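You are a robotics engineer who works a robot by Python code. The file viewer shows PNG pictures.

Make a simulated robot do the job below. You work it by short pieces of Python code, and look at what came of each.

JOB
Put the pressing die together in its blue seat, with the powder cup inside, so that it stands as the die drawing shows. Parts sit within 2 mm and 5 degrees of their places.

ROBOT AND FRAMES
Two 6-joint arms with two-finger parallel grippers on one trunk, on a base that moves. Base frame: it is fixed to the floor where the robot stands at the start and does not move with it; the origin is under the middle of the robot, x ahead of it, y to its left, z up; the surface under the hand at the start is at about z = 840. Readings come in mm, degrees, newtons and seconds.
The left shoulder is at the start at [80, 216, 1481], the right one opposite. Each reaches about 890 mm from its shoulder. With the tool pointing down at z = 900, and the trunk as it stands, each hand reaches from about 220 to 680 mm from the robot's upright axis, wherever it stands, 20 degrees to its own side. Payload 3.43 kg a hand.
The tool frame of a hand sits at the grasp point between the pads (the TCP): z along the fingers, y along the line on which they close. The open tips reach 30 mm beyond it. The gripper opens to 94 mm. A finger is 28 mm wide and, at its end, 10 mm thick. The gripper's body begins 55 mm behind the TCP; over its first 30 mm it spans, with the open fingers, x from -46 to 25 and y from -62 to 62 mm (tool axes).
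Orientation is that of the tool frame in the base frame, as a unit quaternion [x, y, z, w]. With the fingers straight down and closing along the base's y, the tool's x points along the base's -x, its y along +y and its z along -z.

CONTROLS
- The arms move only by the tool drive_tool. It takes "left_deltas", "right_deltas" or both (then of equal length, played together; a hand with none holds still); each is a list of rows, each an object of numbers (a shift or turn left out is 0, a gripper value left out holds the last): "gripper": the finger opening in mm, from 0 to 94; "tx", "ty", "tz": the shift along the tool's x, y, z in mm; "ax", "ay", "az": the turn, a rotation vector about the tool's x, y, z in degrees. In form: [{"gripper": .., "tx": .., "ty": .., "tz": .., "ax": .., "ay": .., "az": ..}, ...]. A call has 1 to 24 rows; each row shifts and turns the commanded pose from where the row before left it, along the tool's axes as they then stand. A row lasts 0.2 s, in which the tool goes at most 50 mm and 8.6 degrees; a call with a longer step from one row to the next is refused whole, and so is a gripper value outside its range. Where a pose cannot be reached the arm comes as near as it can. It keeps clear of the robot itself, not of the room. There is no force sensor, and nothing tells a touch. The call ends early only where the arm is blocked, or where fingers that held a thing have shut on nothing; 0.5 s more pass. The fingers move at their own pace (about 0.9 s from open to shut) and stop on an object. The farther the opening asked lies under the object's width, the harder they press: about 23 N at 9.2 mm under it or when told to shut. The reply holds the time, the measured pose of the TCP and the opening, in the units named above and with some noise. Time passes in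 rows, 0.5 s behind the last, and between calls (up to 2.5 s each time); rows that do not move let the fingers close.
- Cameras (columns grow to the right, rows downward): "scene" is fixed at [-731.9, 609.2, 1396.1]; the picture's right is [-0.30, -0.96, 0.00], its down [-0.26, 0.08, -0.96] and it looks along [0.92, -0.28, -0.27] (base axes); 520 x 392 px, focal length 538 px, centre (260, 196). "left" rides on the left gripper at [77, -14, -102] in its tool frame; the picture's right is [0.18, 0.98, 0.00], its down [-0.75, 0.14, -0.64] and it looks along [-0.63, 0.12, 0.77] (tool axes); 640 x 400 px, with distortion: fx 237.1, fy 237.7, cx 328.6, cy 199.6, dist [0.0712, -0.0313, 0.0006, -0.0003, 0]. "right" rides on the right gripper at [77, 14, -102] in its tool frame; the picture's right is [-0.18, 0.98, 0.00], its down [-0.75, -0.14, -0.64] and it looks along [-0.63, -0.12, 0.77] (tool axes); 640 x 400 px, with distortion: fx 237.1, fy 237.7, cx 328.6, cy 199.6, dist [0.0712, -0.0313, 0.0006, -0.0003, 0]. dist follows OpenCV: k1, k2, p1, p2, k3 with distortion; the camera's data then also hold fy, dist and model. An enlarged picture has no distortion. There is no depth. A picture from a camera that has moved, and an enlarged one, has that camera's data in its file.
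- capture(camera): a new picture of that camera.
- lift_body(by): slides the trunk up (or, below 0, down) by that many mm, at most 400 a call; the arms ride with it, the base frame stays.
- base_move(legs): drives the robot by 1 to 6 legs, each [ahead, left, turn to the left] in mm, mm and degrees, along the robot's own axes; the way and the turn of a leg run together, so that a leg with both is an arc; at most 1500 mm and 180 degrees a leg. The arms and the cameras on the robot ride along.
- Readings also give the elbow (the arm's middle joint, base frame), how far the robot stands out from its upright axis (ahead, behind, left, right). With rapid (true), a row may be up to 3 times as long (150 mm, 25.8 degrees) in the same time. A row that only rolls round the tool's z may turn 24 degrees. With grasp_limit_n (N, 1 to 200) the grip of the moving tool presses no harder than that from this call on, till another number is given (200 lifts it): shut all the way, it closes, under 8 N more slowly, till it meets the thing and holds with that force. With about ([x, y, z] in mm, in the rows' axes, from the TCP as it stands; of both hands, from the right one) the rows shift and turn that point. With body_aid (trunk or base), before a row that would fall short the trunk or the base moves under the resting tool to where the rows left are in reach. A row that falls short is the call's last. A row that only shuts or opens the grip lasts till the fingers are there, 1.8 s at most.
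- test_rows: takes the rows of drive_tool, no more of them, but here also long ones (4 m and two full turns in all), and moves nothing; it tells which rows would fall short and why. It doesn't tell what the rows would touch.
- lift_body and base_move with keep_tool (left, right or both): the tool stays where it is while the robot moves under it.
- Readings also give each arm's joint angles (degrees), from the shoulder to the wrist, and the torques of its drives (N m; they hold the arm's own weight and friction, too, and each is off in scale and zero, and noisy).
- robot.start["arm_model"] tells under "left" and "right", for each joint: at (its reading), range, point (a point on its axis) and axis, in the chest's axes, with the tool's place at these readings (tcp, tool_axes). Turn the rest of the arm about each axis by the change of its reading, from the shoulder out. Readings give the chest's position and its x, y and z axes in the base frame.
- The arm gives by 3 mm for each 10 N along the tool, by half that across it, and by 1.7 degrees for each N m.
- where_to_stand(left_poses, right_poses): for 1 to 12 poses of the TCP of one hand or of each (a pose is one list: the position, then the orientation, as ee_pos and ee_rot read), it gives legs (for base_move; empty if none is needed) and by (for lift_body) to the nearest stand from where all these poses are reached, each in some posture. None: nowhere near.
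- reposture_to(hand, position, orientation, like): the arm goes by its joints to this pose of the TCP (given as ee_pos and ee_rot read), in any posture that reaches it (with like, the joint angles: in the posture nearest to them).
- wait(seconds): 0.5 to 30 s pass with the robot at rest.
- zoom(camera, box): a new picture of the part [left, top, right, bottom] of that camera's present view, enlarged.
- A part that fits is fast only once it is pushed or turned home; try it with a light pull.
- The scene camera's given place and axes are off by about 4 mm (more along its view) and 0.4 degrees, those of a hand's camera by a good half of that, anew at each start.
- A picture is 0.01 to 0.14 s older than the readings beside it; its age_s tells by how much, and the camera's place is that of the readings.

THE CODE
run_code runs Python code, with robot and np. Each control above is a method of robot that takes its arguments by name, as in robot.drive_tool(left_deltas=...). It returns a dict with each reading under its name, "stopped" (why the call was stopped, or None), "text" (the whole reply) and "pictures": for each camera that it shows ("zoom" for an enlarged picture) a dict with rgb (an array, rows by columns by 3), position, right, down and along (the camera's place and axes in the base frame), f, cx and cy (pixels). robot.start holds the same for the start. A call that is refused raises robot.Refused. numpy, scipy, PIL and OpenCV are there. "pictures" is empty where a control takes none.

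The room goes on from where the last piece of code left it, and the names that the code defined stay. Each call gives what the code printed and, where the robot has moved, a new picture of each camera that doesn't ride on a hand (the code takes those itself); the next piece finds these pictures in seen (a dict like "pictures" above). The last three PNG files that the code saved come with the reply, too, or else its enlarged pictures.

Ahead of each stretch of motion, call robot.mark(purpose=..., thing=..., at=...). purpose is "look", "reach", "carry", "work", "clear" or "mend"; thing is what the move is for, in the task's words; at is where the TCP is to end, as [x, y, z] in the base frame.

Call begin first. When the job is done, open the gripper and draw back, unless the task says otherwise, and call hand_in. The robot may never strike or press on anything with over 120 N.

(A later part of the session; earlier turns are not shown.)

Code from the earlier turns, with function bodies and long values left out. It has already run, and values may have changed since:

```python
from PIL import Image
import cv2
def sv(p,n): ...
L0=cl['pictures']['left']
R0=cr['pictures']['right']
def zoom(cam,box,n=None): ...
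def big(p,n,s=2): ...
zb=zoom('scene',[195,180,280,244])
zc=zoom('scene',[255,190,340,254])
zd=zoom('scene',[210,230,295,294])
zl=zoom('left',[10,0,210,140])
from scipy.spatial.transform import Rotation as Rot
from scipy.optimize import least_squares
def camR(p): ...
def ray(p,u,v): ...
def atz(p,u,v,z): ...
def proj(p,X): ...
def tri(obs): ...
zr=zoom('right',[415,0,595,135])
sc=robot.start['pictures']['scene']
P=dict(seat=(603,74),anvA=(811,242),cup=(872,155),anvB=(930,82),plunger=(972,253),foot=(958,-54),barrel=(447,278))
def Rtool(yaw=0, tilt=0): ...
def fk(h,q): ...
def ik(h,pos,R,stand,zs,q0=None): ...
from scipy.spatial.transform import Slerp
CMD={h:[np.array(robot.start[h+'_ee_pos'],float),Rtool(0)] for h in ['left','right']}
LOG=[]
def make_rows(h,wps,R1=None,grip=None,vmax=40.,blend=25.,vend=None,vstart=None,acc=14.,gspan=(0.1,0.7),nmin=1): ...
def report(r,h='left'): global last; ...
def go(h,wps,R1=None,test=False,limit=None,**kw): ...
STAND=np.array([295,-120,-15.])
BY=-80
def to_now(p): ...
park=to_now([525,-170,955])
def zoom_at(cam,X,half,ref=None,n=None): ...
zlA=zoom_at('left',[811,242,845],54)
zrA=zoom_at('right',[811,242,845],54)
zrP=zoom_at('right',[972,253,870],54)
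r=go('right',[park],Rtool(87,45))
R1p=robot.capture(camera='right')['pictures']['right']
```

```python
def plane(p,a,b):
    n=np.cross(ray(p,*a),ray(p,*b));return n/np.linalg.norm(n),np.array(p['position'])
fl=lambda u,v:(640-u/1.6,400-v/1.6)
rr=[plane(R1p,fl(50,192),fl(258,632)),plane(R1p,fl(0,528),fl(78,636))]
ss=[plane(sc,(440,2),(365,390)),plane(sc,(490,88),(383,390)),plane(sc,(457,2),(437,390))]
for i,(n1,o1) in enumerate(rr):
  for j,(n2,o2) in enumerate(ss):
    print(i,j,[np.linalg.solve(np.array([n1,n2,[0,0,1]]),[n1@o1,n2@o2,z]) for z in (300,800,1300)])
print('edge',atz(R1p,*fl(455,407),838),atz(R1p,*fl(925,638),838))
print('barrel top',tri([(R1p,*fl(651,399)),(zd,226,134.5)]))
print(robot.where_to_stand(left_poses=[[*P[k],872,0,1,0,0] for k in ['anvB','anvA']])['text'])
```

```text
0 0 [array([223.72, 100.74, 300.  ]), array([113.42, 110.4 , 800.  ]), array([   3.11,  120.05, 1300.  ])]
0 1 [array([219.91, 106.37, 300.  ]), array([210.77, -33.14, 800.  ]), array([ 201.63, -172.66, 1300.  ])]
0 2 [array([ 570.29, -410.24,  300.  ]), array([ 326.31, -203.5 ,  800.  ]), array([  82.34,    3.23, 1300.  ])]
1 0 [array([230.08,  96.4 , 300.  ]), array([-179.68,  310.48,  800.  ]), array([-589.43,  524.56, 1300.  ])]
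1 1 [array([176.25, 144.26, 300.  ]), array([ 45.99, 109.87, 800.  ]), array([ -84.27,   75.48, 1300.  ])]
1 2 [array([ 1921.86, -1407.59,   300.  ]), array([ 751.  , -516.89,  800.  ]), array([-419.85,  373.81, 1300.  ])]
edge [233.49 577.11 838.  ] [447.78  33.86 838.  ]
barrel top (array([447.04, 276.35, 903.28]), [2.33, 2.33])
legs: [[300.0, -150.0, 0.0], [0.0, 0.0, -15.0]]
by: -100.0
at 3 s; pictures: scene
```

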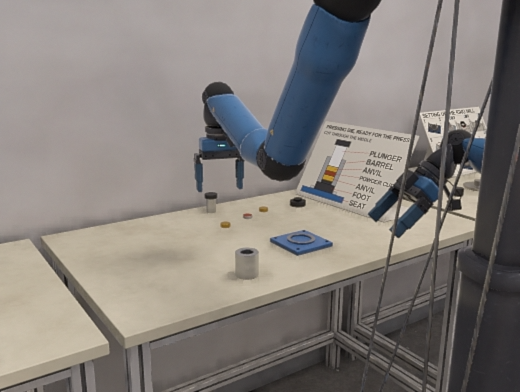

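```python
robot.mark(purpose='reach',thing='foot',at=[907,5,1059])
r=robot.base_move(legs=[[279.5,-51.0,-20.0]])
print(r['text'])
```

```text
t: 6.5
left_ee_pos: [904.2, 2.2, 1060.4]
left_ee_rot: [0.174, 0.985, 0.0, 0.0]
left_width: 94.1
left_joint angles: [11.3, 26.2, 0.0, 87.4, 0.0, -113.6, -11.3]
left_joint torques: [0.89, 15.46, -0.2, 6.93, -0.14, 0.02, -0.16]
left_elbow: [600.1, 48.9, 1170.2]
right_ee_pos: [487.0, -167.1, 1035.0]
right_ee_rot: [-0.51, 0.771, 0.209, 0.32]
right_width: 94.0
right_joint angles: [-29.2, -30.0, 0.0, 132.4, 37.6, -77.5, -57.9]
right_joint torques: [-1.82, -0.26, -0.42, 6.25, 0.89, 0.5, 0.03]
right_elbow: [115.6, -354.5, 1147.7]
trunk travel left (down, up): [-812.0, 28.0]
robot x, y, heading: [262.7, -96.5, -20.1]
stands out: [614.0, 397.0, 376.0, 361.0]
chest position: [261.1, -97.9, 1480.0]
chest axes: [[0.9392, -0.3434, 0.0008], [0.3434, 0.9392, -0.0005], [-0.0006, 0.0007, 1.0]]
at 7 s; pictures: scene
```

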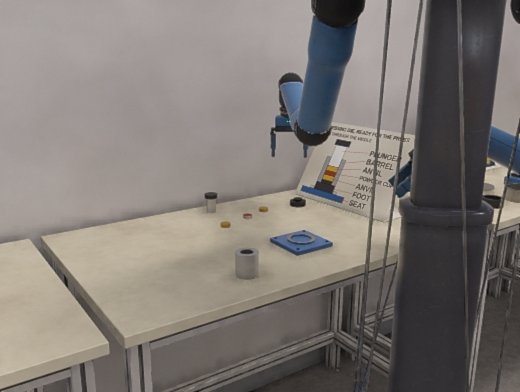

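```python
def cap(cam): return robot.capture(camera=cam)['pictures'][cam]
def flip(p): return (p['rgb'] if isinstance(p,dict) else p)[::-1,::-1].copy()
last=r
L2=cap('left');R2=cap('right')
V2=dict(foot=zoom_at('left',[958,-54,850],54,L2),anvB=zoom_at('left',[930,82,845],54,L2),cup=zoom_at('left',[872,155,845],54,L2),plunger=zoom_at('left',[972,253,870],70,L2))
W2=dict(seat=zoom_at('right',[603,74,850],70,R2),barrel=zoom_at('right',[447,276,870],54,R2),anvA=zoom_at('right',[811,242,845],54,R2),cup=zoom_at('right',[872,155,845],54,R2),anvB=zoom_at('right',[930,82,845],54,R2),foot=zoom_at('right',[958,-54,850],54,R2))
big(flip(L2),'a.png',1.6);big(flip(R2),'b.png',1.6)
def sheet(ims,n,cols=2):
    ims=[i['rgb'] if isinstance(i,dict) else i for i in ims]
    H=max(i.shape[0] for i in ims);W=max(i.shape[1] for i in ims);rows=-(-len(ims)//cols)
    o=np.zeros((rows*H,cols*W,3),np.uint8)
    for k,i in enumerate(ims): o[k//cols*H:k//cols*H+i.shape[0],k%cols*W:k%cols*W+i.shape[1]]=i
    Image.fromarray(o).save(n)
sheet([flip(v) for v in V2.values()]+[flip(W2['seat']),flip(W2['barrel'])],'c.png')
```

```text
at 7 s; pictures: a.png, b.png, c.png
```

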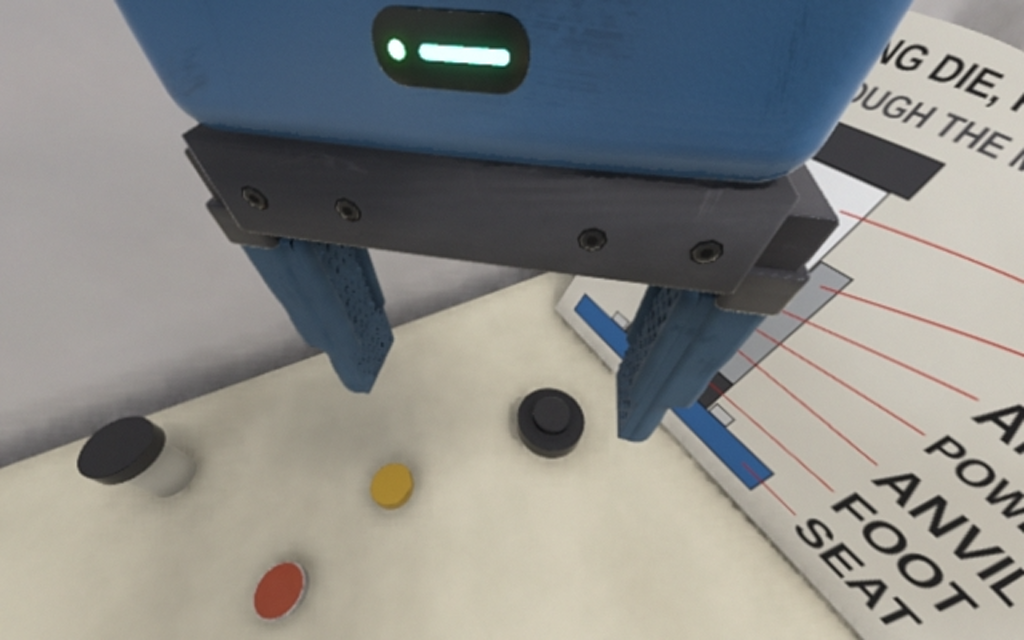

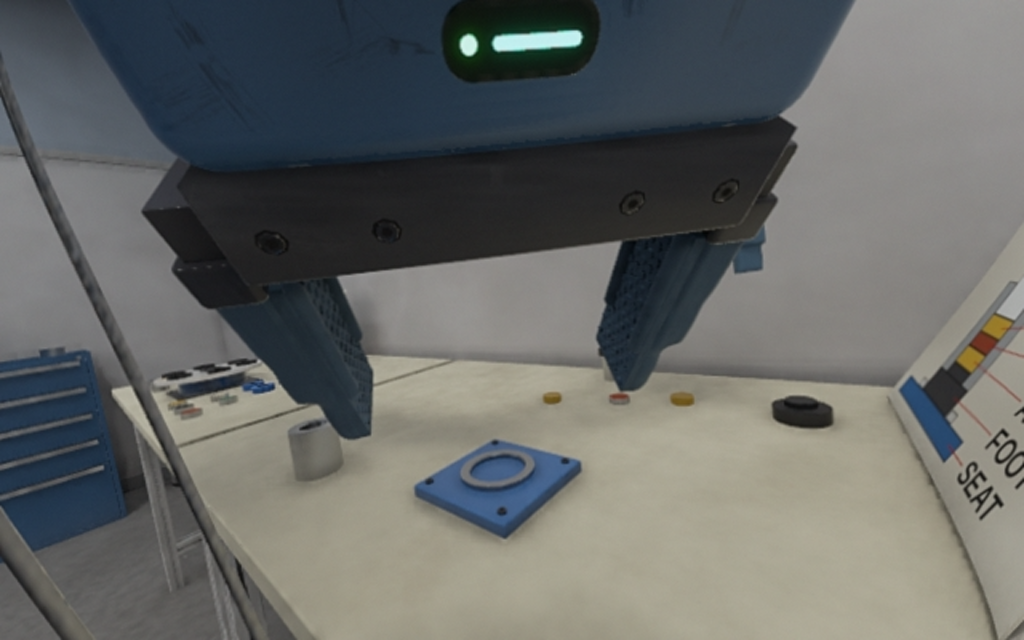

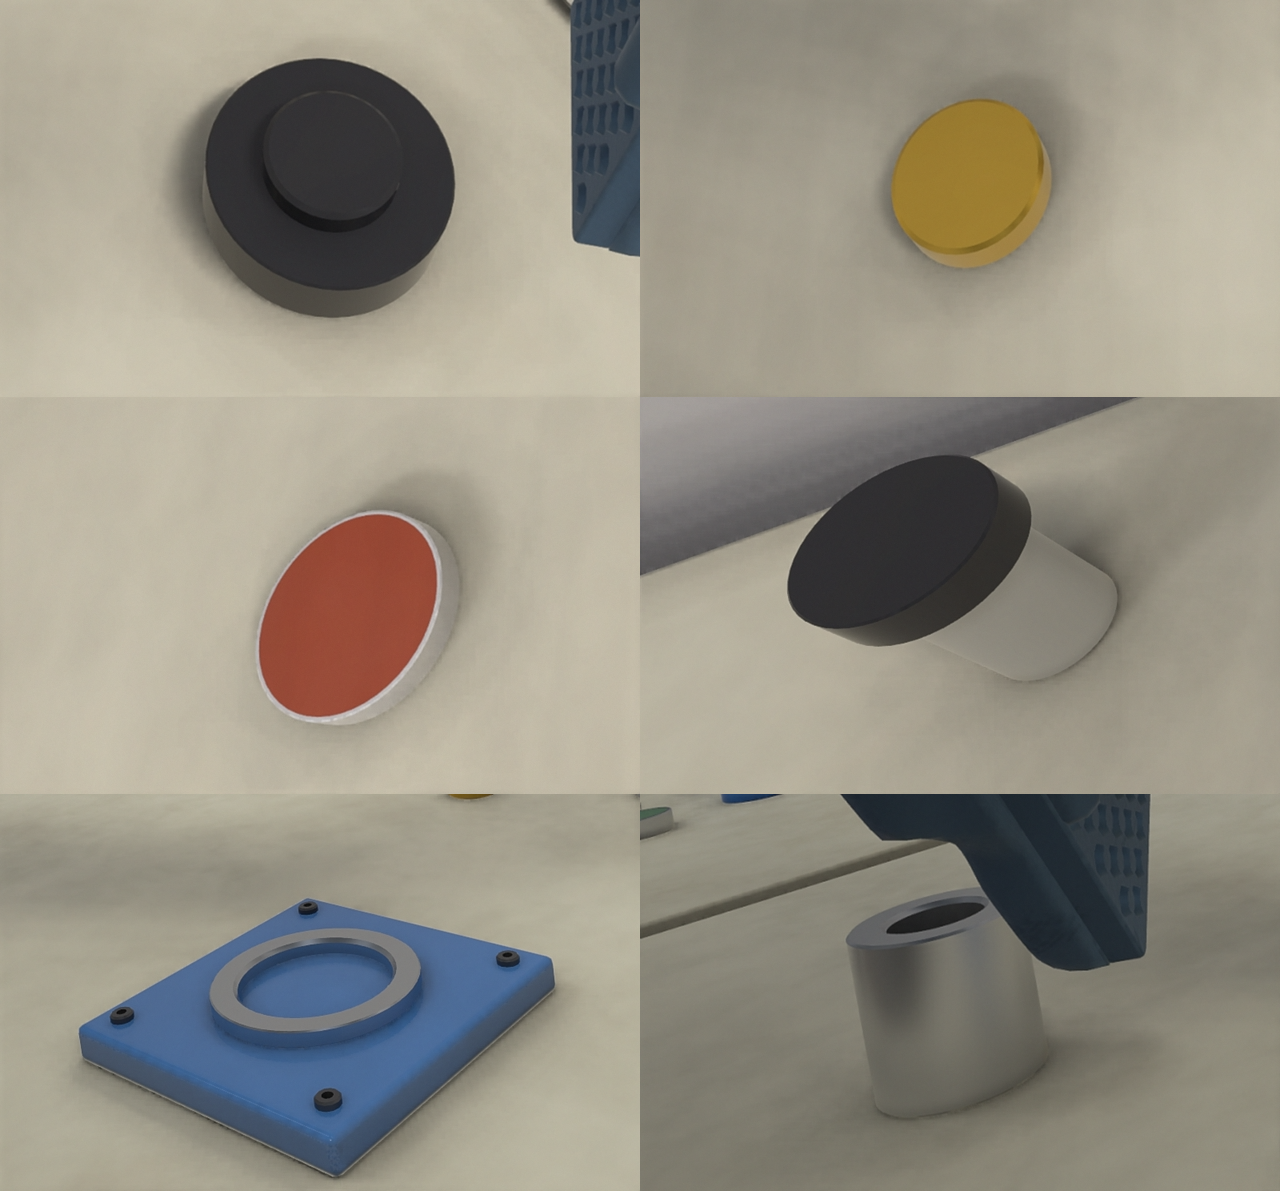

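```python
from scipy import ndimage as ndi
def mask_of(p,kind):
    im=cv2.GaussianBlur(p['rgb'],(0,0),0.8).astype(float);r,g,b=im[...,0],im[...,1],im[...,2]
    if kind=='yellow': m=(b<0.62*g)&(r>g)&(g>0.55*r)
    elif kind=='red': m=(g<0.68*r)&(b<0.68*r)&(b>0.55*g)
    elif kind=='dark': m=(im.max(2)<98)&(b-r<16)
    elif kind=='screw': m=(b-r<28)&(im.max(2)<100)
    return ndi.binary_fill_holes(ndi.binary_opening(m,iterations=1))
def refine(p,pts,nrm,w=3.0):
    im=p['rgb'].astype(float);t=np.arange(-w-1,w+1.01,0.25);tg=np.c_[-nrm[:,1],nrm[:,0]]
    prof=0
    for k in (-1,0,1):
        X=pts[:,None,:]+t[None,:,None]*nrm[:,None,:]+k*tg[:,None,:]-0.5
        prof=prof+np.stack([ndi.map_coordinates(im[...,c],[X[...,1],X[...,0]],order=1,mode='nearest') for c in range(3)],-1)/3
    g=np.linalg.norm(ndi.gaussian_filter1d(prof,2.5,axis=1,order=1,mode='nearest'),axis=2)*4
    g[:,:4]=0;g[:,-4:]=0
    i=np.clip(g.argmax(1),1,len(t)-2);k=np.arange(len(pts));a,b,c=g[k,i-1],g[k,i],g[k,i+1]
    off=t[i]+0.25*0.5*(a-c)/(a-2*b+c-1e-9);ok=(a>0)&(c>0)
    return pts+off[:,None]*nrm,b*ok
def outline(p,kind,X,cam=None,maxd=45):
    m=mask_of(p,kind);lab,n=ndi.label(m);uv=proj(cam or p,np.array(X,float))[0]
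    best=None
    for i in range(1,n+1):
        yy,xx=np.nonzero(lab==i)
        if len(yy)<60: continue
        d=np.hypot(xx.mean()-uv[0],yy.mean()-uv[1])
        if d<maxd and (best is None or d<best[0]): best=(d,i)
    if best is None: return None
    c=max(cv2.findContours((lab==best[1]).astype(np.uint8),cv2.RETR_EXTERNAL,cv2.CHAIN_APPROX_NONE)[0],key=len)
    hull=cv2.convexHull(c);c=c[:,0].astype(float)
    keep=np.array([cv2.pointPolygonTest(hull,(float(x),float(y)),True)<1.2 for x,y in c])
    s=ndi.gaussian_filter1d(c,1.5,axis=0,mode='wrap')+.5;d=ndi.gaussian_filter1d(c,max(2,len(c)/70),axis=0,order=1,mode='wrap')
    nr=np.c_[d[:,1],-d[:,0]];nr/=np.linalg.norm(nr,axis=1)[:,None]
    if ((s-s.mean(0))*nr).sum()<0: nr=-nr
    H,W=m.shape;keep&=(s[:,0]>4)&(s[:,0]<W-4)&(s[:,1]>4)&(s[:,1]<H-4)
    q,g=refine(p,s+.5*nr,nr,2.5);keep&=g>4
    st=max(1,keep.sum()//80)
    return q[keep][::st],nr[keep][::st]
def planes(p,q,nr):
    N=np.c_[nr[:,0]*p['f'],nr[:,1]*p['f'],-(nr[:,0]*(q[:,0]-p['cx'])+nr[:,1]*(q[:,1]-p['cy']))]
    return N/np.linalg.norm(N,axis=1)[:,None]
# parameters: name -> [value, prior value, prior sigma]
PAR={}
def par(n,v,s): v=np.atleast_1d(np.array(v,float));PAR[n]=[v.copy(),v.copy(),np.ones(len(v))*s]
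par('m_scene',[0]*6,np.array([4,4,7,.4,.4,.4]));par('m_left',[0]*6,np.array([2,2,3,.25,.25,.25]));par('m_right',[0]*6,np.array([2,2,3,.25,.25,.25]))
par('odo',[0]*3,np.array([4,4,.4]));par('zt',839,5)
for k,v in P.items(): par(k,v,30)
par('seatyaw',17.3,3);par('seatd',[52,12,5,3],np.array([3,3,2,1.5]))
par('d_anv',[15.5,10,1],np.array([3,3,.3]));par('d_cup',[15,9],3);par('d_foot',[28,18,15.5,8],3);par('d_pl',[22,50,14],5)
def circles(o,G):
    zt=G['zt'][0]
    if o.startswith('screw'):
        a,h,r,hs=G['seatd'];k=int(o[-1]);an=np.radians(G['seatyaw'][0]+45+90*k)
        return G['seat']+a*2**.5*np.array([np.cos(an),np.sin(an)]),[(r,zt+h),(r,zt+h+hs-1),(r-1,zt+h+hs)]
    return G[o],[(r,z+zt) for r,z in profile(o,G)]
def profile(o,G):
    if o.startswith('anv'): r,h,c=G['d_anv'];return [(r-c,0),(r,c),(r,h-c),(r-c,h)]
    if o=='cup': r,h=G['d_cup'];return [(r,h)]
    if o=='foot': R,H,r,h=G['d_foot'];return [(R-.5,0),(R,.5),(R,H-.5),(R-.5,H),(r,H+h-1),(r-1,H+h)]
    if o=='plunger': R,L,h=G['d_pl'];return [(R-.5,L),(R,L+.5),(R,L+h-.5),(R-.5,L+h)]
STN={};OBS=[]
def ortho(M): u,s,vt=np.linalg.svd(M);return u@vt
def station(n,cam,p,pre=False):
    STN[n]=(cam,np.array(p['position'],float),ortho(camR(p)),pre)
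    if cam!='scene': par('s_'+n,[0]*6,np.array([.7,.7,.7,.1,.1,.1]))
def stpose(n,G):
    cam,o,R,pre=STN[n];m=G['m_'+cam];o=o+R@m[:3];R=R@Rot.from_rotvec(np.radians(m[3:])).as_matrix()
    if cam!='scene': s=G['s_'+n];o=o+s[:3];R=Rot.from_rotvec(np.radians(s[3:])).as_matrix()@R
    if pre: d=G['odo'];Z=Rot.from_euler('z',d[2],degrees=True).as_matrix();o=Z@(o-[263,-96,0])+[263+d[0],-96+d[1],0];R=Z@R
    return o,R
def GG(): return {k:v[0] for k,v in PAR.items()}
def fixed(p,n):
    o,R=stpose(n,GG());return dict(p,position=o,right=R[:,0],down=R[:,1],along=R[:,2])
KIND=dict(anvA='yellow',anvB='yellow',cup='red',foot='dark',plunger='dark',screw0='screw',screw1='screw',screw2='screw',screw3='screw')
def add(n,p,o,maxd=45):
    c,cs=circles(o,GG());e=outline(p,KIND[o],[*c,np.mean([z for r,z in cs])],fixed(p,n),maxd)
    if e is None or len(e[0])<10: print('none',n,o);return
    OBS.append(dict(st=n,o=o,N=planes(p,*e),q=e[0],p=p))
def sup(N,o,c,cs):
    return np.max([N@(np.array([*c,z])-o)+r*np.hypot(N[:,0],N[:,1]) for r,z in cs],axis=0)
def solve(verbose=True,only=None):
    ks=[k for k in PAR if only is None or k in only];G0=GG();ix=np.cumsum([0]+[len(PAR[k][0]) for k in ks])
    def un(x): return dict(G0,**{k:x[ix[i]:ix[i+1]] for i,k in enumerate(ks)})
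    def res(x,raw=False):
        G=un(x);ps={n:stpose(n,G) for n in STN};out=[]
        for ob in OBS:
            o,R=ps[ob['st']];c,cs=circles(ob['o'],G);d=sup(ob['N']@R.T,o,c,cs)
            sg=np.hypot(0.12,0.5*np.linalg.norm(o-[*c,850])/ob['p']['f'])
            if raw: out.append(d);continue
            d=d/sg;d=np.sign(d)*np.sqrt(np.log1p(d*d));out.append(d*np.sqrt(8/len(d)))
        if raw: return out
        return np.concatenate(out+[(G[k]-PAR[k][1])/PAR[k][2] for k in ks])
    def res0(x):
        G=un(x);return np.concatenate([d/.4*np.sqrt(8/len(d)) for d in res(x,True)]+[(G[k]-PAR[k][1])/PAR[k][2] for k in ks])
    x=np.concatenate([PAR[k][0] for k in ks]);x=least_squares(res0,x,max_nfev=8).x;s=least_squares(res,x,max_nfev=15)
    sd=np.sqrt(np.diag(np.linalg.inv(s.jac.T@s.jac)))
    for i,k in enumerate(ks):
        PAR[k][0]=s.x[ix[i]:ix[i+1]].copy()
        if verbose: print(k,PAR[k][0],'+-',sd[ix[i]:ix[i+1]])
    if verbose: print([(ob['st'],ob['o'],round(float(np.median(np.abs(d))),2)) for ob,d in zip(OBS,res(s.x,True))])
station('S','scene',zb,True);station('L0','left',L0,True);station('R0','right',R0,True);station('L2','left',L2);station('R2','right',R2)
for o in ['anvA','cup','anvB','plunger']: add('S',zb,o)
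add('S',zc,'foot')
for k in range(4):
    for n,p in [('S',zc),('L0',zl),('R0',zr),('R2',W2['seat'])]: add(n,p,'screw%d'%k)
add('L0',zlA,'anvA');add('R0',zrA,'anvA');add('R0',zrP,'plunger')
for o,p in V2.items(): add('L2',p,o,70)
for o in ['anvA','cup','anvB','foot']: add('R2',W2[o],o)
import time;t0=time.time();solve();print(time.time()-t0)
```

```text
none R0 screw1
none R0 plunger
m_scene [ 0.11  0.77 -2.66 -0.19 -0.04 -0.31] +- [2.88 1.87 4.47 0.05 0.12 0.06]
m_left [-0.37  0.09 -2.23  0.14  0.11 -0.1 ] +- [1.5  1.44 1.32 0.13 0.13 0.11]
m_right [-0.34 -1.07 -2.28 -0.25 -0.01  0.16] +- [1.09 1.35 1.18 0.1  0.13 0.09]
odo [-0.09 -0.99 -0.04] +- [1.21 1.37 0.12]
zt [838.99] +- [1.47]
seat [602.26  72.51] +- [1.26 1.55]
anvA [812.   242.18] +- [1.68 2.01]
cup [877.57 151.9 ] +- [1.66 1.87]
anvB [931.76  80.17] +- [1.72 1.78]
plunger [971.57 252.7 ] +- [1.91 2.2 ]
foot [961.91 -55.58] +- [1.76 1.62]
barrel [447. 278.] +- [30. 30.]
seatyaw [17.27] +- [0.14]
seatd [51.94 14.23  4.4   2.68] +- [0.16 0.29 0.06 0.15]
d_anv [15.78 11.82  0.71] +- [0.09 0.22 0.2 ]
d_cup [15.2   9.75] +- [0.08 0.18]
d_foot [28.81 17.63 15.24  8.25] +- [0.15 0.4  1.77 0.75]
d_pl [21.64 49.76 14.01] +- [0.24 0.36 0.35]
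s_L0 [ 0.08 -0.15 -0.39 -0.04  0.02 -0.01] +- [0.67 0.67 0.6  0.09 0.09 0.09]
s_R0 [-0.05  0.12  0.06  0.07 -0.03  0.01] +- [0.68 0.68 0.64 0.09 0.09 0.09]
s_L2 [-0.09  0.14  0.49  0.04 -0.01  0.03] +- [0.68 0.67 0.59 0.09 0.1  0.09]
s_R2 [ 0.09 -0.1  -0.13  0.   -0.02 -0.06] +- [0.68 0.67 0.64 0.08 0.09 0.09]
[('S', 'anvA', 0.07), ('S', 'cup', 0.18), ('S', 'anvB', 0.15), ('S', 'plunger', 0.05), ('S', 'foot', 0.16), ('S', 'screw0', 0.09), ('L0', 'screw0', 0.04), ('R0', 'screw0', 0.04), ('R2', 'screw0', 0.07), ('S', 'screw1', 0.06), ('L0', 'screw1', 0.05), ('R2', 'screw1', 0.06), ('S', 'screw2', 0.12), ('L0', 'screw2', 0.07), ('R0', 'screw2', 0.07), ('R2', 'screw2', 0.07), ('S', 'screw3', 10.92), ('L0', 'screw3', 0.07), ('R0', 'screw3', 0.06), ('R2', 'screw3', 0.08), ('L0', 'anvA', 0.06), ('R0', 'anvA', 0.07), ('L2', 'foot', 0.03), ('L2', 'anvB', 0.1), ('L2', 'cup', 0.03), ('L2', 'plunger', 0.02), ('R2', 'anvA', 0.12), ('R2', 'cup', 0.1), ('R2', 'anvB', 0.06), ('R2', 'foot', 0.04)]
2.156397581100464
at 7 s; pictures: none, as the robot has not moved
```

```python
OBS[:]=[o for o in OBS if not(o['st']=='S' and o['o']=='screw3')];solve(False)
G=GG();tgt=np.array([*G['foot'],G['zt'][0]+39.5]);print(tgt)
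robot.mark(purpose='reach',thing='foot',at=[float(x) for x in tgt])
r=robot.lift_body(by=-55);last=r
print(r['text'])
CMD['left']=[np.array(r['left_ee_pos'],float),Rtool(-20.05)]
go('left',[tgt+[0,0,55],tgt],Rtool(0),grip=80,test=True);
L3=cap('left');R3=cap('right');station('L3','left',L3);station('R3','right',R3)
for o in ['foot','anvB','plunger']: add('L3',zoom_at('left',[*G[o],850 if o!='plunger' else 890],54,L3),o,70)
p=zoom_at('right',[603,74,850],70,R3)
for k in range(4): add('R3',p,'screw%d'%k)
solve()
```

```text
[961.91 -55.58 878.47]
t: 7.8
left_ee_pos: [904.1, 0.4, 1005.4]
left_ee_rot: [0.174, 0.985, 0.0, 0.0]
left_width: 94.1
left_joint angles: [11.3, 26.2, 0.0, 87.5, 0.0, -113.7, -11.3]
left_joint torques: [0.84, 15.59, -0.1, 6.57, -0.18, 0.0, -0.1]
left_elbow: [600.5, 46.4, 1113.9]
right_ee_pos: [486.4, -167.4, 980.5]
right_ee_rot: [-0.51, 0.771, 0.209, 0.32]
right_width: 94.0
right_joint angles: [-29.2, -29.9, 0.0, 132.5, 37.6, -77.6, -57.8]
right_joint torques: [-1.76, 0.43, 0.22, 5.89, 0.92, 0.52, -0.04]
right_elbow: [117.7, -353.5, 1090.8]
trunk travel left (down, up): [-757.0, 83.0]
robot x, y, heading: [262.8, -96.6, -20.1]
stands out: [615.0, 397.0, 376.0, 361.0]
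chest position: [261.4, -97.6, 1425.3]
chest axes: [[0.9392, -0.3434, 0.0001], [0.3434, 0.9392, -0.0001], [-0.0001, 0.0001, 1.0]]
7 rows: every row is in reach
m_scene [ 0.67  0.57 -3.48 -0.2  -0.06 -0.3 ] +- [2.8  1.85 4.26 0.05 0.11 0.05]
m_left [-0.66  0.23 -2.5   0.15  0.15 -0.09] +- [1.46 1.4  1.24 0.13 0.12 0.11]
m_right [-0.55 -1.38 -1.82 -0.24  0.04  0.15] +- [1.02 1.31 1.09 0.08 0.12 0.07]
odo [-0.04 -0.3  -0.  ] +- [1.13 1.22 0.11]
zt [838.8] +- [1.38]
seat [602.25  73.31] +- [1.15 1.43]
anvA [811.94 243.3 ] +- [1.52 1.89]
cup [877.51 152.98] +- [1.48 1.76]
anvB [931.75  81.3 ] +- [1.52 1.68]
plunger [971.69 253.84] +- [1.71 2.07]
foot [961.96 -54.38] +- [1.54 1.53]
barrel [447. 278.] +- [30. 30.]
seatyaw [17.33] +- [0.13]
seatd [51.95 14.19  4.38  2.75] +- [0.15 0.28 0.05 0.11]
d_anv [15.82 11.8   0.72] +- [0.08 0.21 0.19]
d_cup [15.2   9.75] +- [0.08 0.18]
d_foot [28.83 17.45 15.24  8.41] +- [0.13 0.38 1.77 0.75]
d_pl [21.84 49.79 13.87] +- [0.15 0.34 0.29]
s_L0 [ 0.05 -0.06 -0.51 -0.04  0.04 -0.  ] +- [0.67 0.67 0.57 0.09 0.09 0.09]
s_R0 [-0.01  0.06  0.22  0.07 -0.04 -0.02] +- [0.68 0.68 0.63 0.09 0.09 0.08]
s_L2 [ 0.12  1.06 -0.14  0.08 -0.    0.06] +- [0.56 0.55 0.49 0.08 0.09 0.07]
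s_R2 [ 0.08  0.13 -0.02  0.02 -0.02 -0.05] +- [0.56 0.56 0.54 0.07 0.07 0.07]
s_L3 [-0.23 -1.05  0.78 -0.04 -0.02 -0.04] +- [0.56 0.55 0.49 0.08 0.09 0.07]
s_R3 [ 0.03 -0.13 -0.29 -0.03 -0.02  0.02] +- [0.56 0.56 0.56 0.07 0.07 0.08]
[('S', 'anvA', 0.07), ('S', 'cup', 0.19), ('S', 'anvB', 0.16), ('S', 'plunger', 0.07), ('S', 'foot', 0.16), ('S', 'screw0', 0.09), ('L0', 'screw0', 0.05), ('R0', 'screw0', 0.04), ('R2', 'screw0', 0.06), ('S', 'screw1', 0.07), ('L0', 'screw1', 0.07), ('R2', 'screw1', 0.06), ('S', 'screw2', 0.12), ('L0', 'screw2', 0.07), ('R0', 'screw2', 0.07), ('R2', 'screw2', 0.06), ('L0', 'screw3', 0.06), ('R0', 'screw3', 0.07), ('R2', 'screw3', 0.06), ('L0', 'anvA', 0.06), ('R0', 'anvA', 0.08), ('L2', 'foot', 0.03), ('L2', 'anvB', 0.07), ('L2', 'cup', 0.03), ('L2', 'plunger', 0.03), ('R2', 'anvA', 0.14), ('R2', 'cup', 0.11), ('R2', 'anvB', 0.06), ('R2', 'foot', 0.05), ('L3', 'foot', 0.03), ('L3', 'anvB', 0.06), ('L3', 'plunger', 0.04), ('R3', 'screw0', 0.07), ('R3', 'screw1', 0.03), ('R3', 'screw2', 0.05), ('R3', 'screw3', 0.04)]
at 8 s; pictures: scene, 111_zoom.png, 112_zoom.png, 113_zoom.png
```

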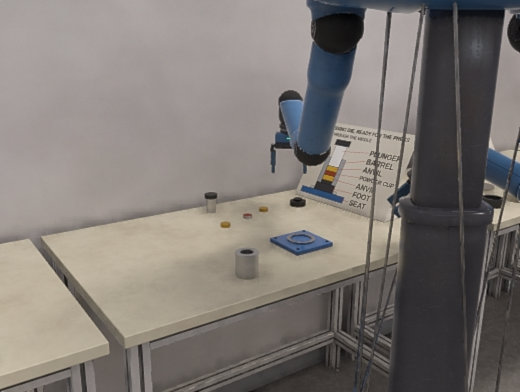

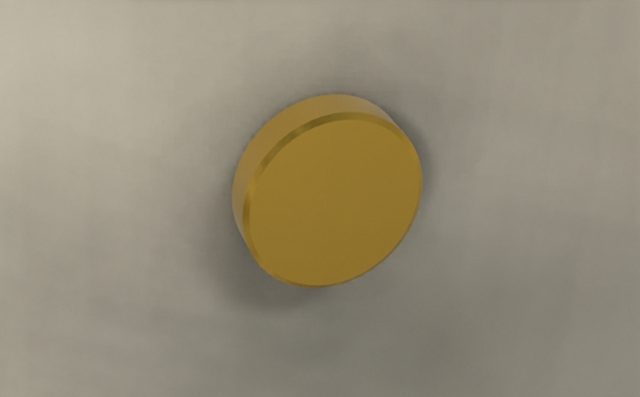

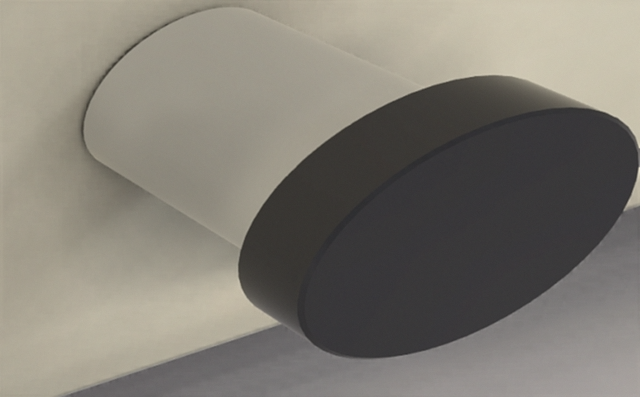

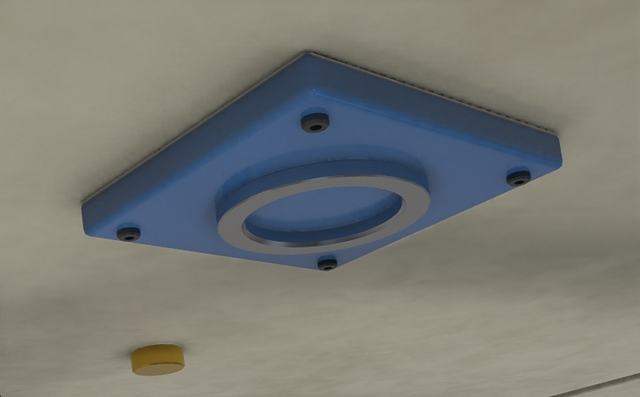

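```python
for k in PAR:
    if k.startswith('s_'): PAR[k][2]=np.array([1,1,1,.1,.1,.1])
def station(n,cam,p,pre=False):
    STN[n]=(cam,np.array(p['position'],float),ortho(camR(p)),pre);par('s_'+n,[0]*6,np.array([1,1,1,.1,.1,.1]))
CMD['left'][0]=np.array([904.1,0.5,1005.6])
tgt=np.array([962,-54.0,878.5])
robot.mark(purpose='reach',thing='foot',at=[float(x) for x in tgt])
go('left',[tgt+[0,0,60],tgt],Rtool(0),grip=82,vmax=30,acc=8)
L4=cap('left');station('L4','left',L4);big(flip(L4),'a.png',1.6)
p4=zoom_at('left',[962,-54,850],100,L4)
SC=cap('scene');s4=zoom_at('scene',[975,-59,860],44,SC);r4=zoom_at('right',[962,-54,860],54)
sheet([flip(p4),s4,flip(r4)],'b.png')
```

```text
t 9.9 stopped None | cmd [962.  -54.  878.5] pos [963.7 -53.2 877.6] rot err [0.11 0.   0.11] w 82.0 chest [261.9, -97.9, 1425.3]
   q [6.8, 39.5, 0.0, 41.3, -0.1, -80.9, 13.4] tau [1.13, 19.16, -0.22, 6.53, -0.13, -0.09, -0.12]
at 10 s; pictures: scene, a.png, b.png
```

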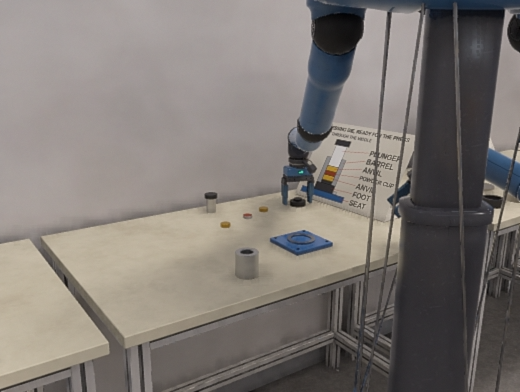

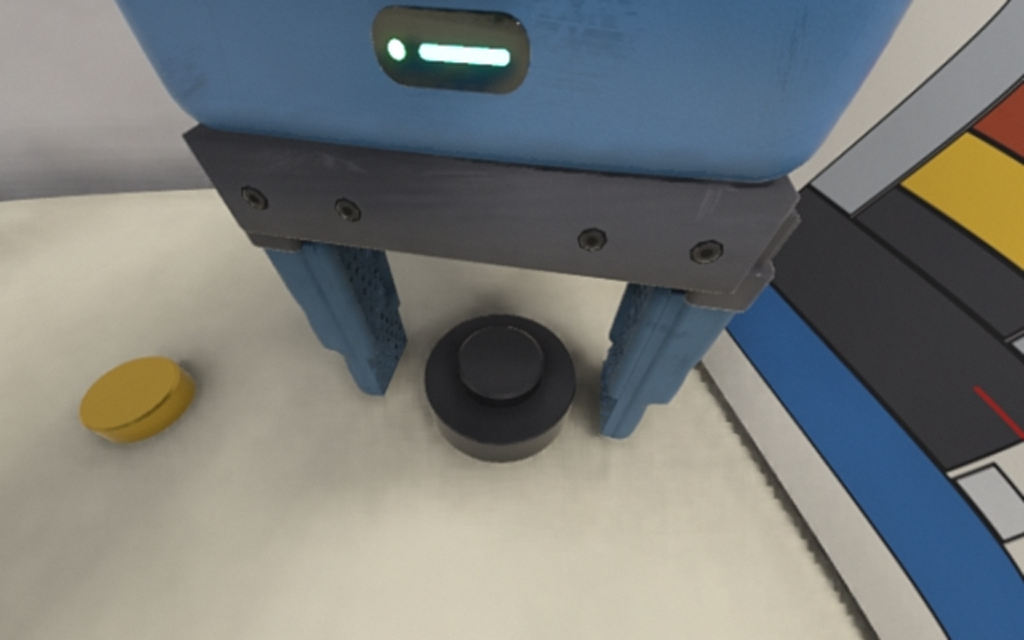

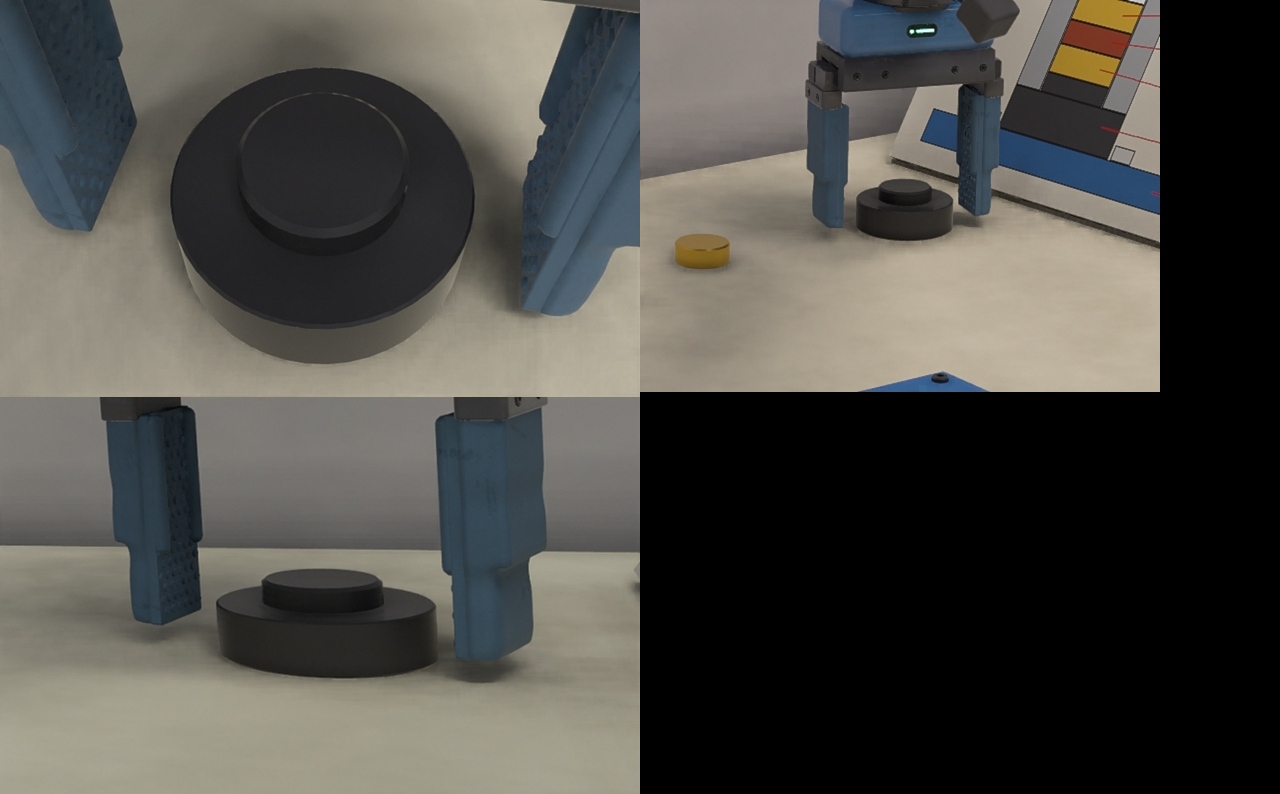

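```python
add('L4',p4,'foot',90);add('L4',zoom_at('left',[932,81,845],60,L4),'anvB',90)
station('R4','right',r4);add('R4',r4,'foot',70);p=zoom_at('right',[603,74,850],70)
for k in range(4): add('R4',p,'screw%d'%k)
solve(False);G=GG()
for k in ['m_left','zt','seat','foot','d_foot','d_anv','s_L3','s_L4','s_R4']: print(k,G[k])
f4=fixed(p4,'L4');fr=fixed(r4,'R4');uf=lambda u,v:(640-u,397-v)
print(tri([(f4,*uf(90,231)),(fr,*uf(161,228))]),tri([(f4,*uf(135.5,124)),(fr,*uf(201,212))]))
for z in (846,847,848):
    c=np.array([atz(f4,*uf(*q),z) for q in [(90,231),(135.5,124),(521,307),(523,190)]]);print(z,c[:,:2].ravel(),c.mean(0))
```

```text
m_left [-0.09  0.52 -2.74  0.12  0.13 -0.11]
zt [838.74]
seat [602.38  73.71]
foot [962.58 -54.16]
d_foot [28.86 17.53 15.26  8.36]
d_anv [15.86 11.82  0.75]
s_L3 [-0.09 -1.28  0.69 -0.03 -0.02 -0.01]
s_L4 [-0.26  0.11  0.65  0.03  0.   -0.03]
s_R4 [ 0.08 -0.04 -0.4  -0.02 -0.01  0.02]
(array([948.71, -10.34, 846.52]), [0.09, 0.09]) (array([975.4 , -10.46, 846.56]), [0.29, 0.29])
846 [948.93 -10.02 975.67  -9.94 948.98 -93.89 974.5  -93.78] [962.02 -51.91 846.  ]
847 [948.46 -10.46 975.   -10.37 948.51 -93.7  973.83 -93.59] [961.45 -52.03 847.  ]
848 [947.98 -10.89 974.32 -10.81 948.03 -93.5  973.16 -93.4 ] [960.87 -52.15 848.  ]
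at 10 s; pictures: 123_zoom.png, 125_zoom.png
```

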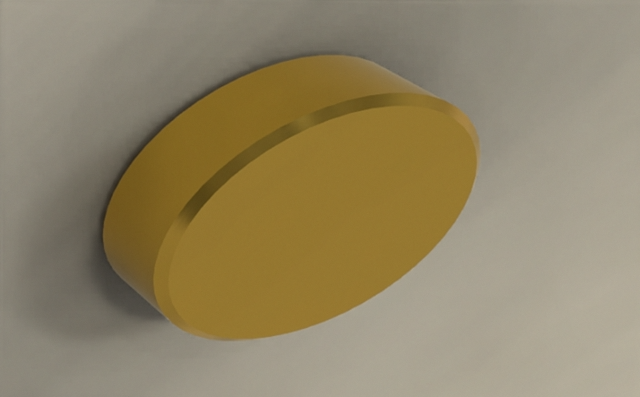

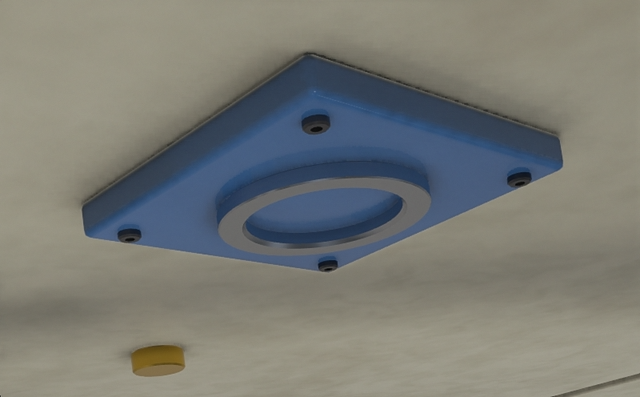

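```python
o4,Rc4=stpose('L4',G);TIPC=Rc4.T@(np.array([961.75,-52.0,846.5])-o4);print(TIPC)
def shift_row(d,h='left'):
    t=CMD[h][1].inv().apply(np.array(d,float));return dict(tx=float(t[0]),ty=float(t[1]),tz=float(t[2]))
def close(d=(0,0,0),limit=200):
    rows=([shift_row(d)] if np.linalg.norm(d)>0 else [])+[dict(gripper=0.)]
    r=robot.drive_tool(left_deltas=rows,grasp_limit_n=limit);CMD['left'][0]=CMD['left'][0]+d;report(r);return r
robot.mark(purpose='reach',thing='foot',at=[962.6,-56,879.7])
close((0.6,-2.0,1.2))
L5=cap('left');p5=zoom_at('left',[962,-54,850],100,L5);r5=zoom_at('right',[962,-54,860],54)
sheet([flip(p5),flip(r5)],'a.png')
```

```text
[  1.44 -25.55 152.95]
t 11.3 stopped None | cmd [962.6 -56.  879.7] pos [963.7 -55.3 877.9] rot err [0.11 0.   0.  ] w 57.4 chest [261.4, -97.8, 1425.3]
   q [6.5, 39.8, 0.0, 41.1, -0.1, -80.9, 13.6] tau [0.84, 19.19, -0.24, 6.64, -0.21, 0.0, -0.06]
at 11 s; pictures: scene, a.png
```

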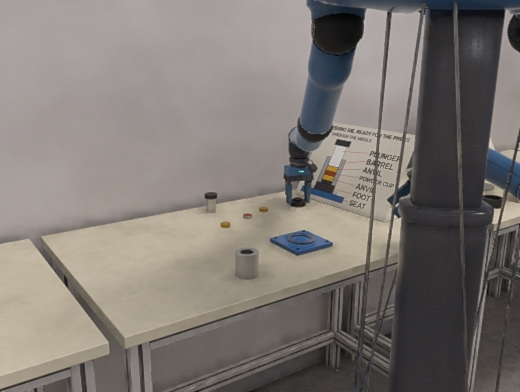

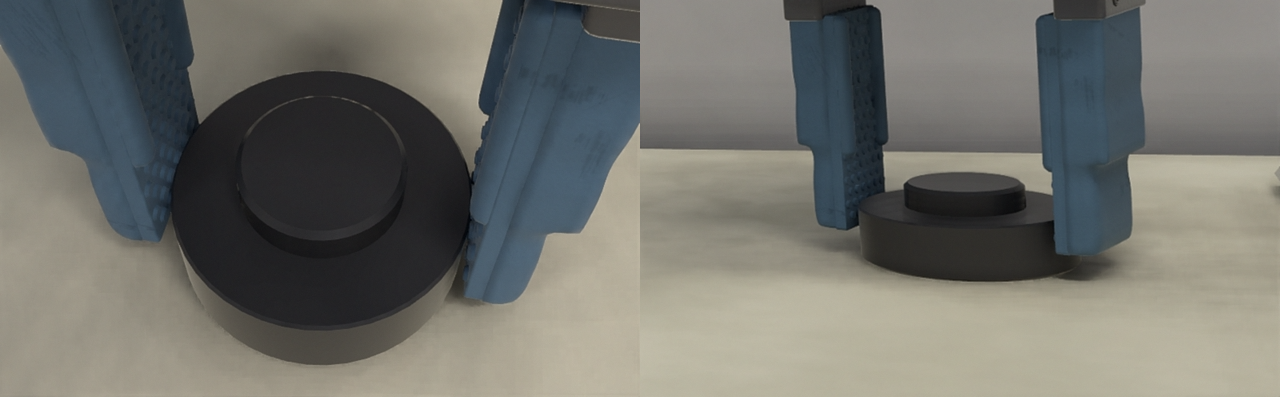

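```python
robot.mark(purpose='carry',thing='foot',at=[602.6,72.4,893.5])
c=CMD['left'][0].copy()
go('left',[c+[0,0,55],[602.6,72.4,c[2]+55],[602.6,72.4,906]],vmax=40,acc=8,blend=[27,25])
L6=cap('left');station('L6','left',L6);big(flip(L6),'a.png',1.6)
p6=zoom_at('left',[602,74,872],100,L6);s6=zoom_at('scene',[618,68,875],44,SC);R6=cap('right');r6=zoom_at('right',[602,74,868],70,R6)
sheet([flip(p6),s6,flip(r6)],'b.png')
```

```text
t 15.0 stopped None | cmd [602.6  72.4 906. ] pos [603.3  75.8 906.4] rot err [0.11 0.   0.  ] w 57.4 chest [261.9, -97.6, 1425.3]
   q [19.1, -26.1, 0.0, 127.7, -0.1, -101.6, 1.0] tau [1.23, 0.88, 0.08, 8.51, -0.17, -0.19, -0.08]
at 15 s; pictures: scene, a.png, b.png
```

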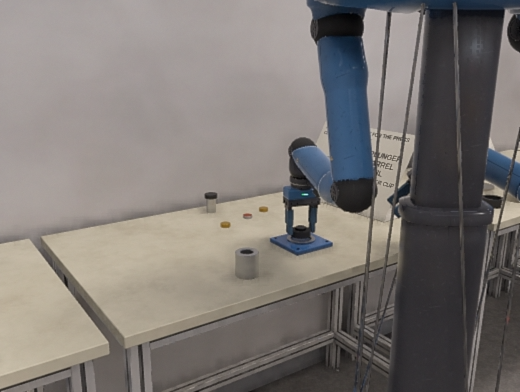

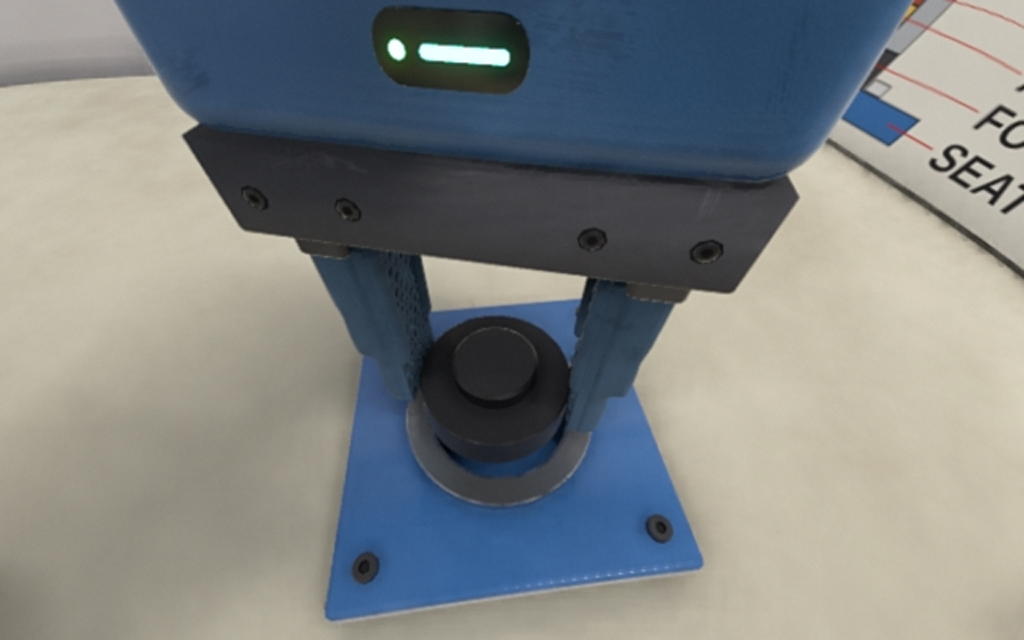

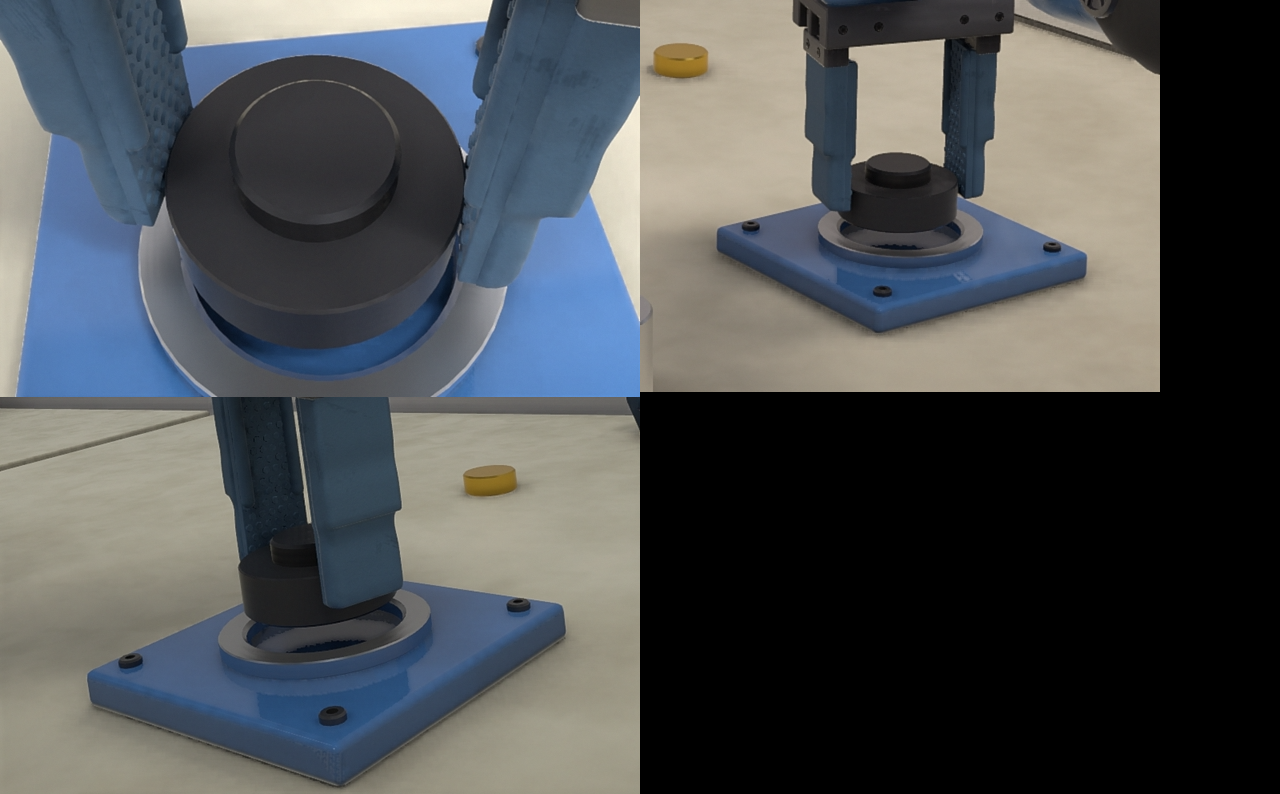

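```python
from scipy.spatial import ConvexHull
par('d_ring',[39,6],np.array([3,1]))
_c0=circles
def circles(o,G):
    zt=G['zt'][0]
    if o=='ring': R,h=G['d_ring'];z=zt+G['seatd'][1]+h;return G['seat'],[(R,z-.5),(R-.5,z)]
    if ':' in o:
        kind,n=o.split(':');v=G[n];return v[:2],[(r,z+v[2]+zt) for r,z in profile2(kind,G)]
    return _c0(o,G)
def profile2(k,G):
    R,H,r,h=G['d_foot']
    if k=='footbody': return [(R-.5,0),(R,.5),(R,H-.5),(R-.5,H)]
    if k=='bosstop': return [(r,H+h-1),(r-1,H+h)]
    return profile(k,G)
def fingers(c,w,ztip,yaw=0):
    def f(X):
        d=X-np.array([c[0],c[1],ztip]);cs,sn=np.cos(np.radians(yaw)),np.sin(np.radians(yaw))
        x=d[...,0]*cs+d[...,1]*sn;y=np.abs(-d[...,0]*sn+d[...,1]*cs);z=d[...,2]
        return (np.abs(x)<np.where(z>26,18,15.5))&(y>w/2-1)&(y<w/2+np.where(z>24,20,12))&(z>-1)&(z<95)
    return f
def cyl(c,r,z0,z1): return lambda X:(np.hypot(X[...,0]-c[0],X[...,1]-c[1])<r)&(X[...,2]>z0)&(X[...,2]<z1)
def track(n,p,o,occ=(),w=4,npts=110,gmin=3,sel=None):
    G=GG();fp=fixed(p,n);c,cs=circles(o,G);a=np.linspace(0,2*np.pi,240,endpoint=False)
    X=np.vstack([np.c_[c[0]+r*np.cos(a),c[1]+r*np.sin(a),np.full(len(a),z)] for r,z in cs]);U=proj(fp,X)
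    v=ConvexHull(U).vertices;v=np.r_[v,v[0]];U,X=U[v],X[v];e=np.diff(U,axis=0);l=np.linalg.norm(e,axis=1);s=np.r_[0,np.cumsum(l)]
    t=np.linspace(0,s[-1],npts,endpoint=False);i=np.searchsorted(s,t,'right')-1;f=((t-s[i])/l[i])[:,None]
    q=U[i]+f*e[i];Q=X[i]+f*(X[i+1]-X[i]);nr=np.c_[e[i,1],-e[i,0]]/l[i][:,None]
    H,W=p['rgb'].shape[:2];ok=(q[:,0]>w+2)&(q[:,0]<W-w-2)&(q[:,1]>w+2)&(q[:,1]<H-w-2)
    d=fp['position']-Q;d/=np.linalg.norm(d,axis=1)[:,None];Y=Q[:,None]+np.arange(0,140,1.)[None,:,None]*d[:,None]
    for f_ in occ: ok&=~f_(Y).any(1)
    if sel: ok&=sel(Q)
    OBS[:]=[b for b in OBS if not(b['st']==n and b['o']==o and b['p'] is p)]
    if ok.sum()<4: return
    q2,g=refine(p,q[ok],nr[ok],w);k=g>gmin
    if k.sum()>=4: OBS.append(dict(st=n,o=o,N=planes(p,q2[k],nr[ok][k]),q=q2[k],p=p))
def overlay(p,s=2,fl=True):
    im=cv2.resize(p['rgb'],None,fx=s,fy=s,interpolation=cv2.INTER_CUBIC);G=GG()
    for b in OBS:
        if b['p'] is not p: continue
        o,R=stpose(b['st'],G);d=sup(b['N']@R.T,o,*circles(b['o'],G))
        for q,e in zip(b['q'],d): cv2.circle(im,(int(round(q[0]*s-.5)),int(round(q[1]*s-.5))),1,(0,255,0) if abs(e)<.3 else (255,0,0),-1)
    return flip(im) if fl else im
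def resid(sts):
    G=GG();out=[]
    for b in OBS:
        if b['st'] in sts or any(b['p'] is p for p in sts):
            o,R=stpose(b['st'],G);d=sup(b['N']@R.T,o,*circles(b['o'],G));out.append((b['st'],b['o'],len(d),round(float(np.median(d)),2),round(float(np.median(abs(d))),2)))
    print(out)
station('R6','right',R6);par('h6',[602.5,75,26],5)
for k in (1,2,3,0):
    if k!=0: add('R6',r6,'screw%d'%k,20)
G=GG();sp=[zoom_at('left',[*circles('screw%d'%k,G)[0],855],54,L6) for k in (1,2)]
for k,p in zip((1,2),sp): add('L6',p,'screw%d'%k,60)
q6=zoom_at('left',[585,74,859],75,L6)
solve(False,only=['s_L6','s_R6'])
for w in (10,5,3):
    G=GG();h=G['h6'];zb_=h[2]+G['zt'][0];F=fingers(h,57.4,zb_+8.5);C=cyl(h,29.7,zb_-.7,zb_+19)
    for n,p in [('L0',zl),('R0',zr),('R2',W2['seat'])]: track(n,p,'ring',w=min(w,5))
    for n,p in [('L6',p6),('R6',r6),('S',s6)]:
        track(n,p,'footbody:h6',[F,cyl(h,17,zb_+18,zb_+27)],w=w if n=='L6' else min(w,5))
    for n,p in [('L6',q6),('R6',r6),('S',s6)]: track(n,p,'ring',[F,C],w=w if n=='L6' else min(w,4))
    solve(False,only=['s_L6','s_R6','h6','d_ring'])
solve(False);G=GG()
for k in ['m_left','zt','seat','h6','d_ring','d_foot','seatd','s_L6','s_R6']: print(k,G[k])
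resid(['L6','R6','S'])
sheet([overlay(p6,1),overlay(q6,1),overlay(r6,1),overlay(s6,1,False)],'a.png')
o,R=stpose('L6',G);print('tip',o+R@TIPC)
```

```text
m_left [-0.14  0.77 -2.9   0.11  0.16 -0.09]
zt [838.94]
seat [602.19  73.75]
h6 [602.69  75.43  27.68]
d_ring [39.99  6.02]
d_foot [28.83 17.62 15.25  8.31]
seatd [52.03 14.11  4.34  2.83]
s_L6 [ 0.47  0.05  0.15  0.03 -0.03 -0.01]
s_R6 [ 0.09 -0.09 -0.31 -0.03 -0.01  0.02]
[('S', 'anvA', 81, 0.03, 0.07), ('S', 'cup', 112, 0.17, 0.17), ('S', 'anvB', 143, 0.12, 0.15), ('S', 'plunger', 104, 0.06, 0.07), ('S', 'foot', 117, 0.12, 0.12), ('S', 'screw0', 39, 0.04, 0.05), ('S', 'screw1', 43, 0.03, 0.05), ('S', 'screw2', 41, 0.03, 0.13), ('R6', 'screw1', 55, 0.0, 0.04), ('R6', 'screw2', 64, -0.01, 0.04), ('R6', 'screw3', 53, 0.01, 0.03), ('L6', 'screw1', 99, 0.03, 0.06), ('L6', 'screw2', 90, 0.05, 0.09), ('L6', 'footbody:h6', 86, 0.01, 0.05), ('R6', 'footbody:h6', 62, -0.05, 0.09), ('S', 'footbody:h6', 62, 0.08, 0.16), ('L6', 'ring', 30, -0.02, 0.06), ('R6', 'ring', 70, 0.54, 0.54), ('S', 'ring', 69, 0.02, 0.11)]
tip [601.97  75.61 875.66]
at 15 s; pictures: a.png
```

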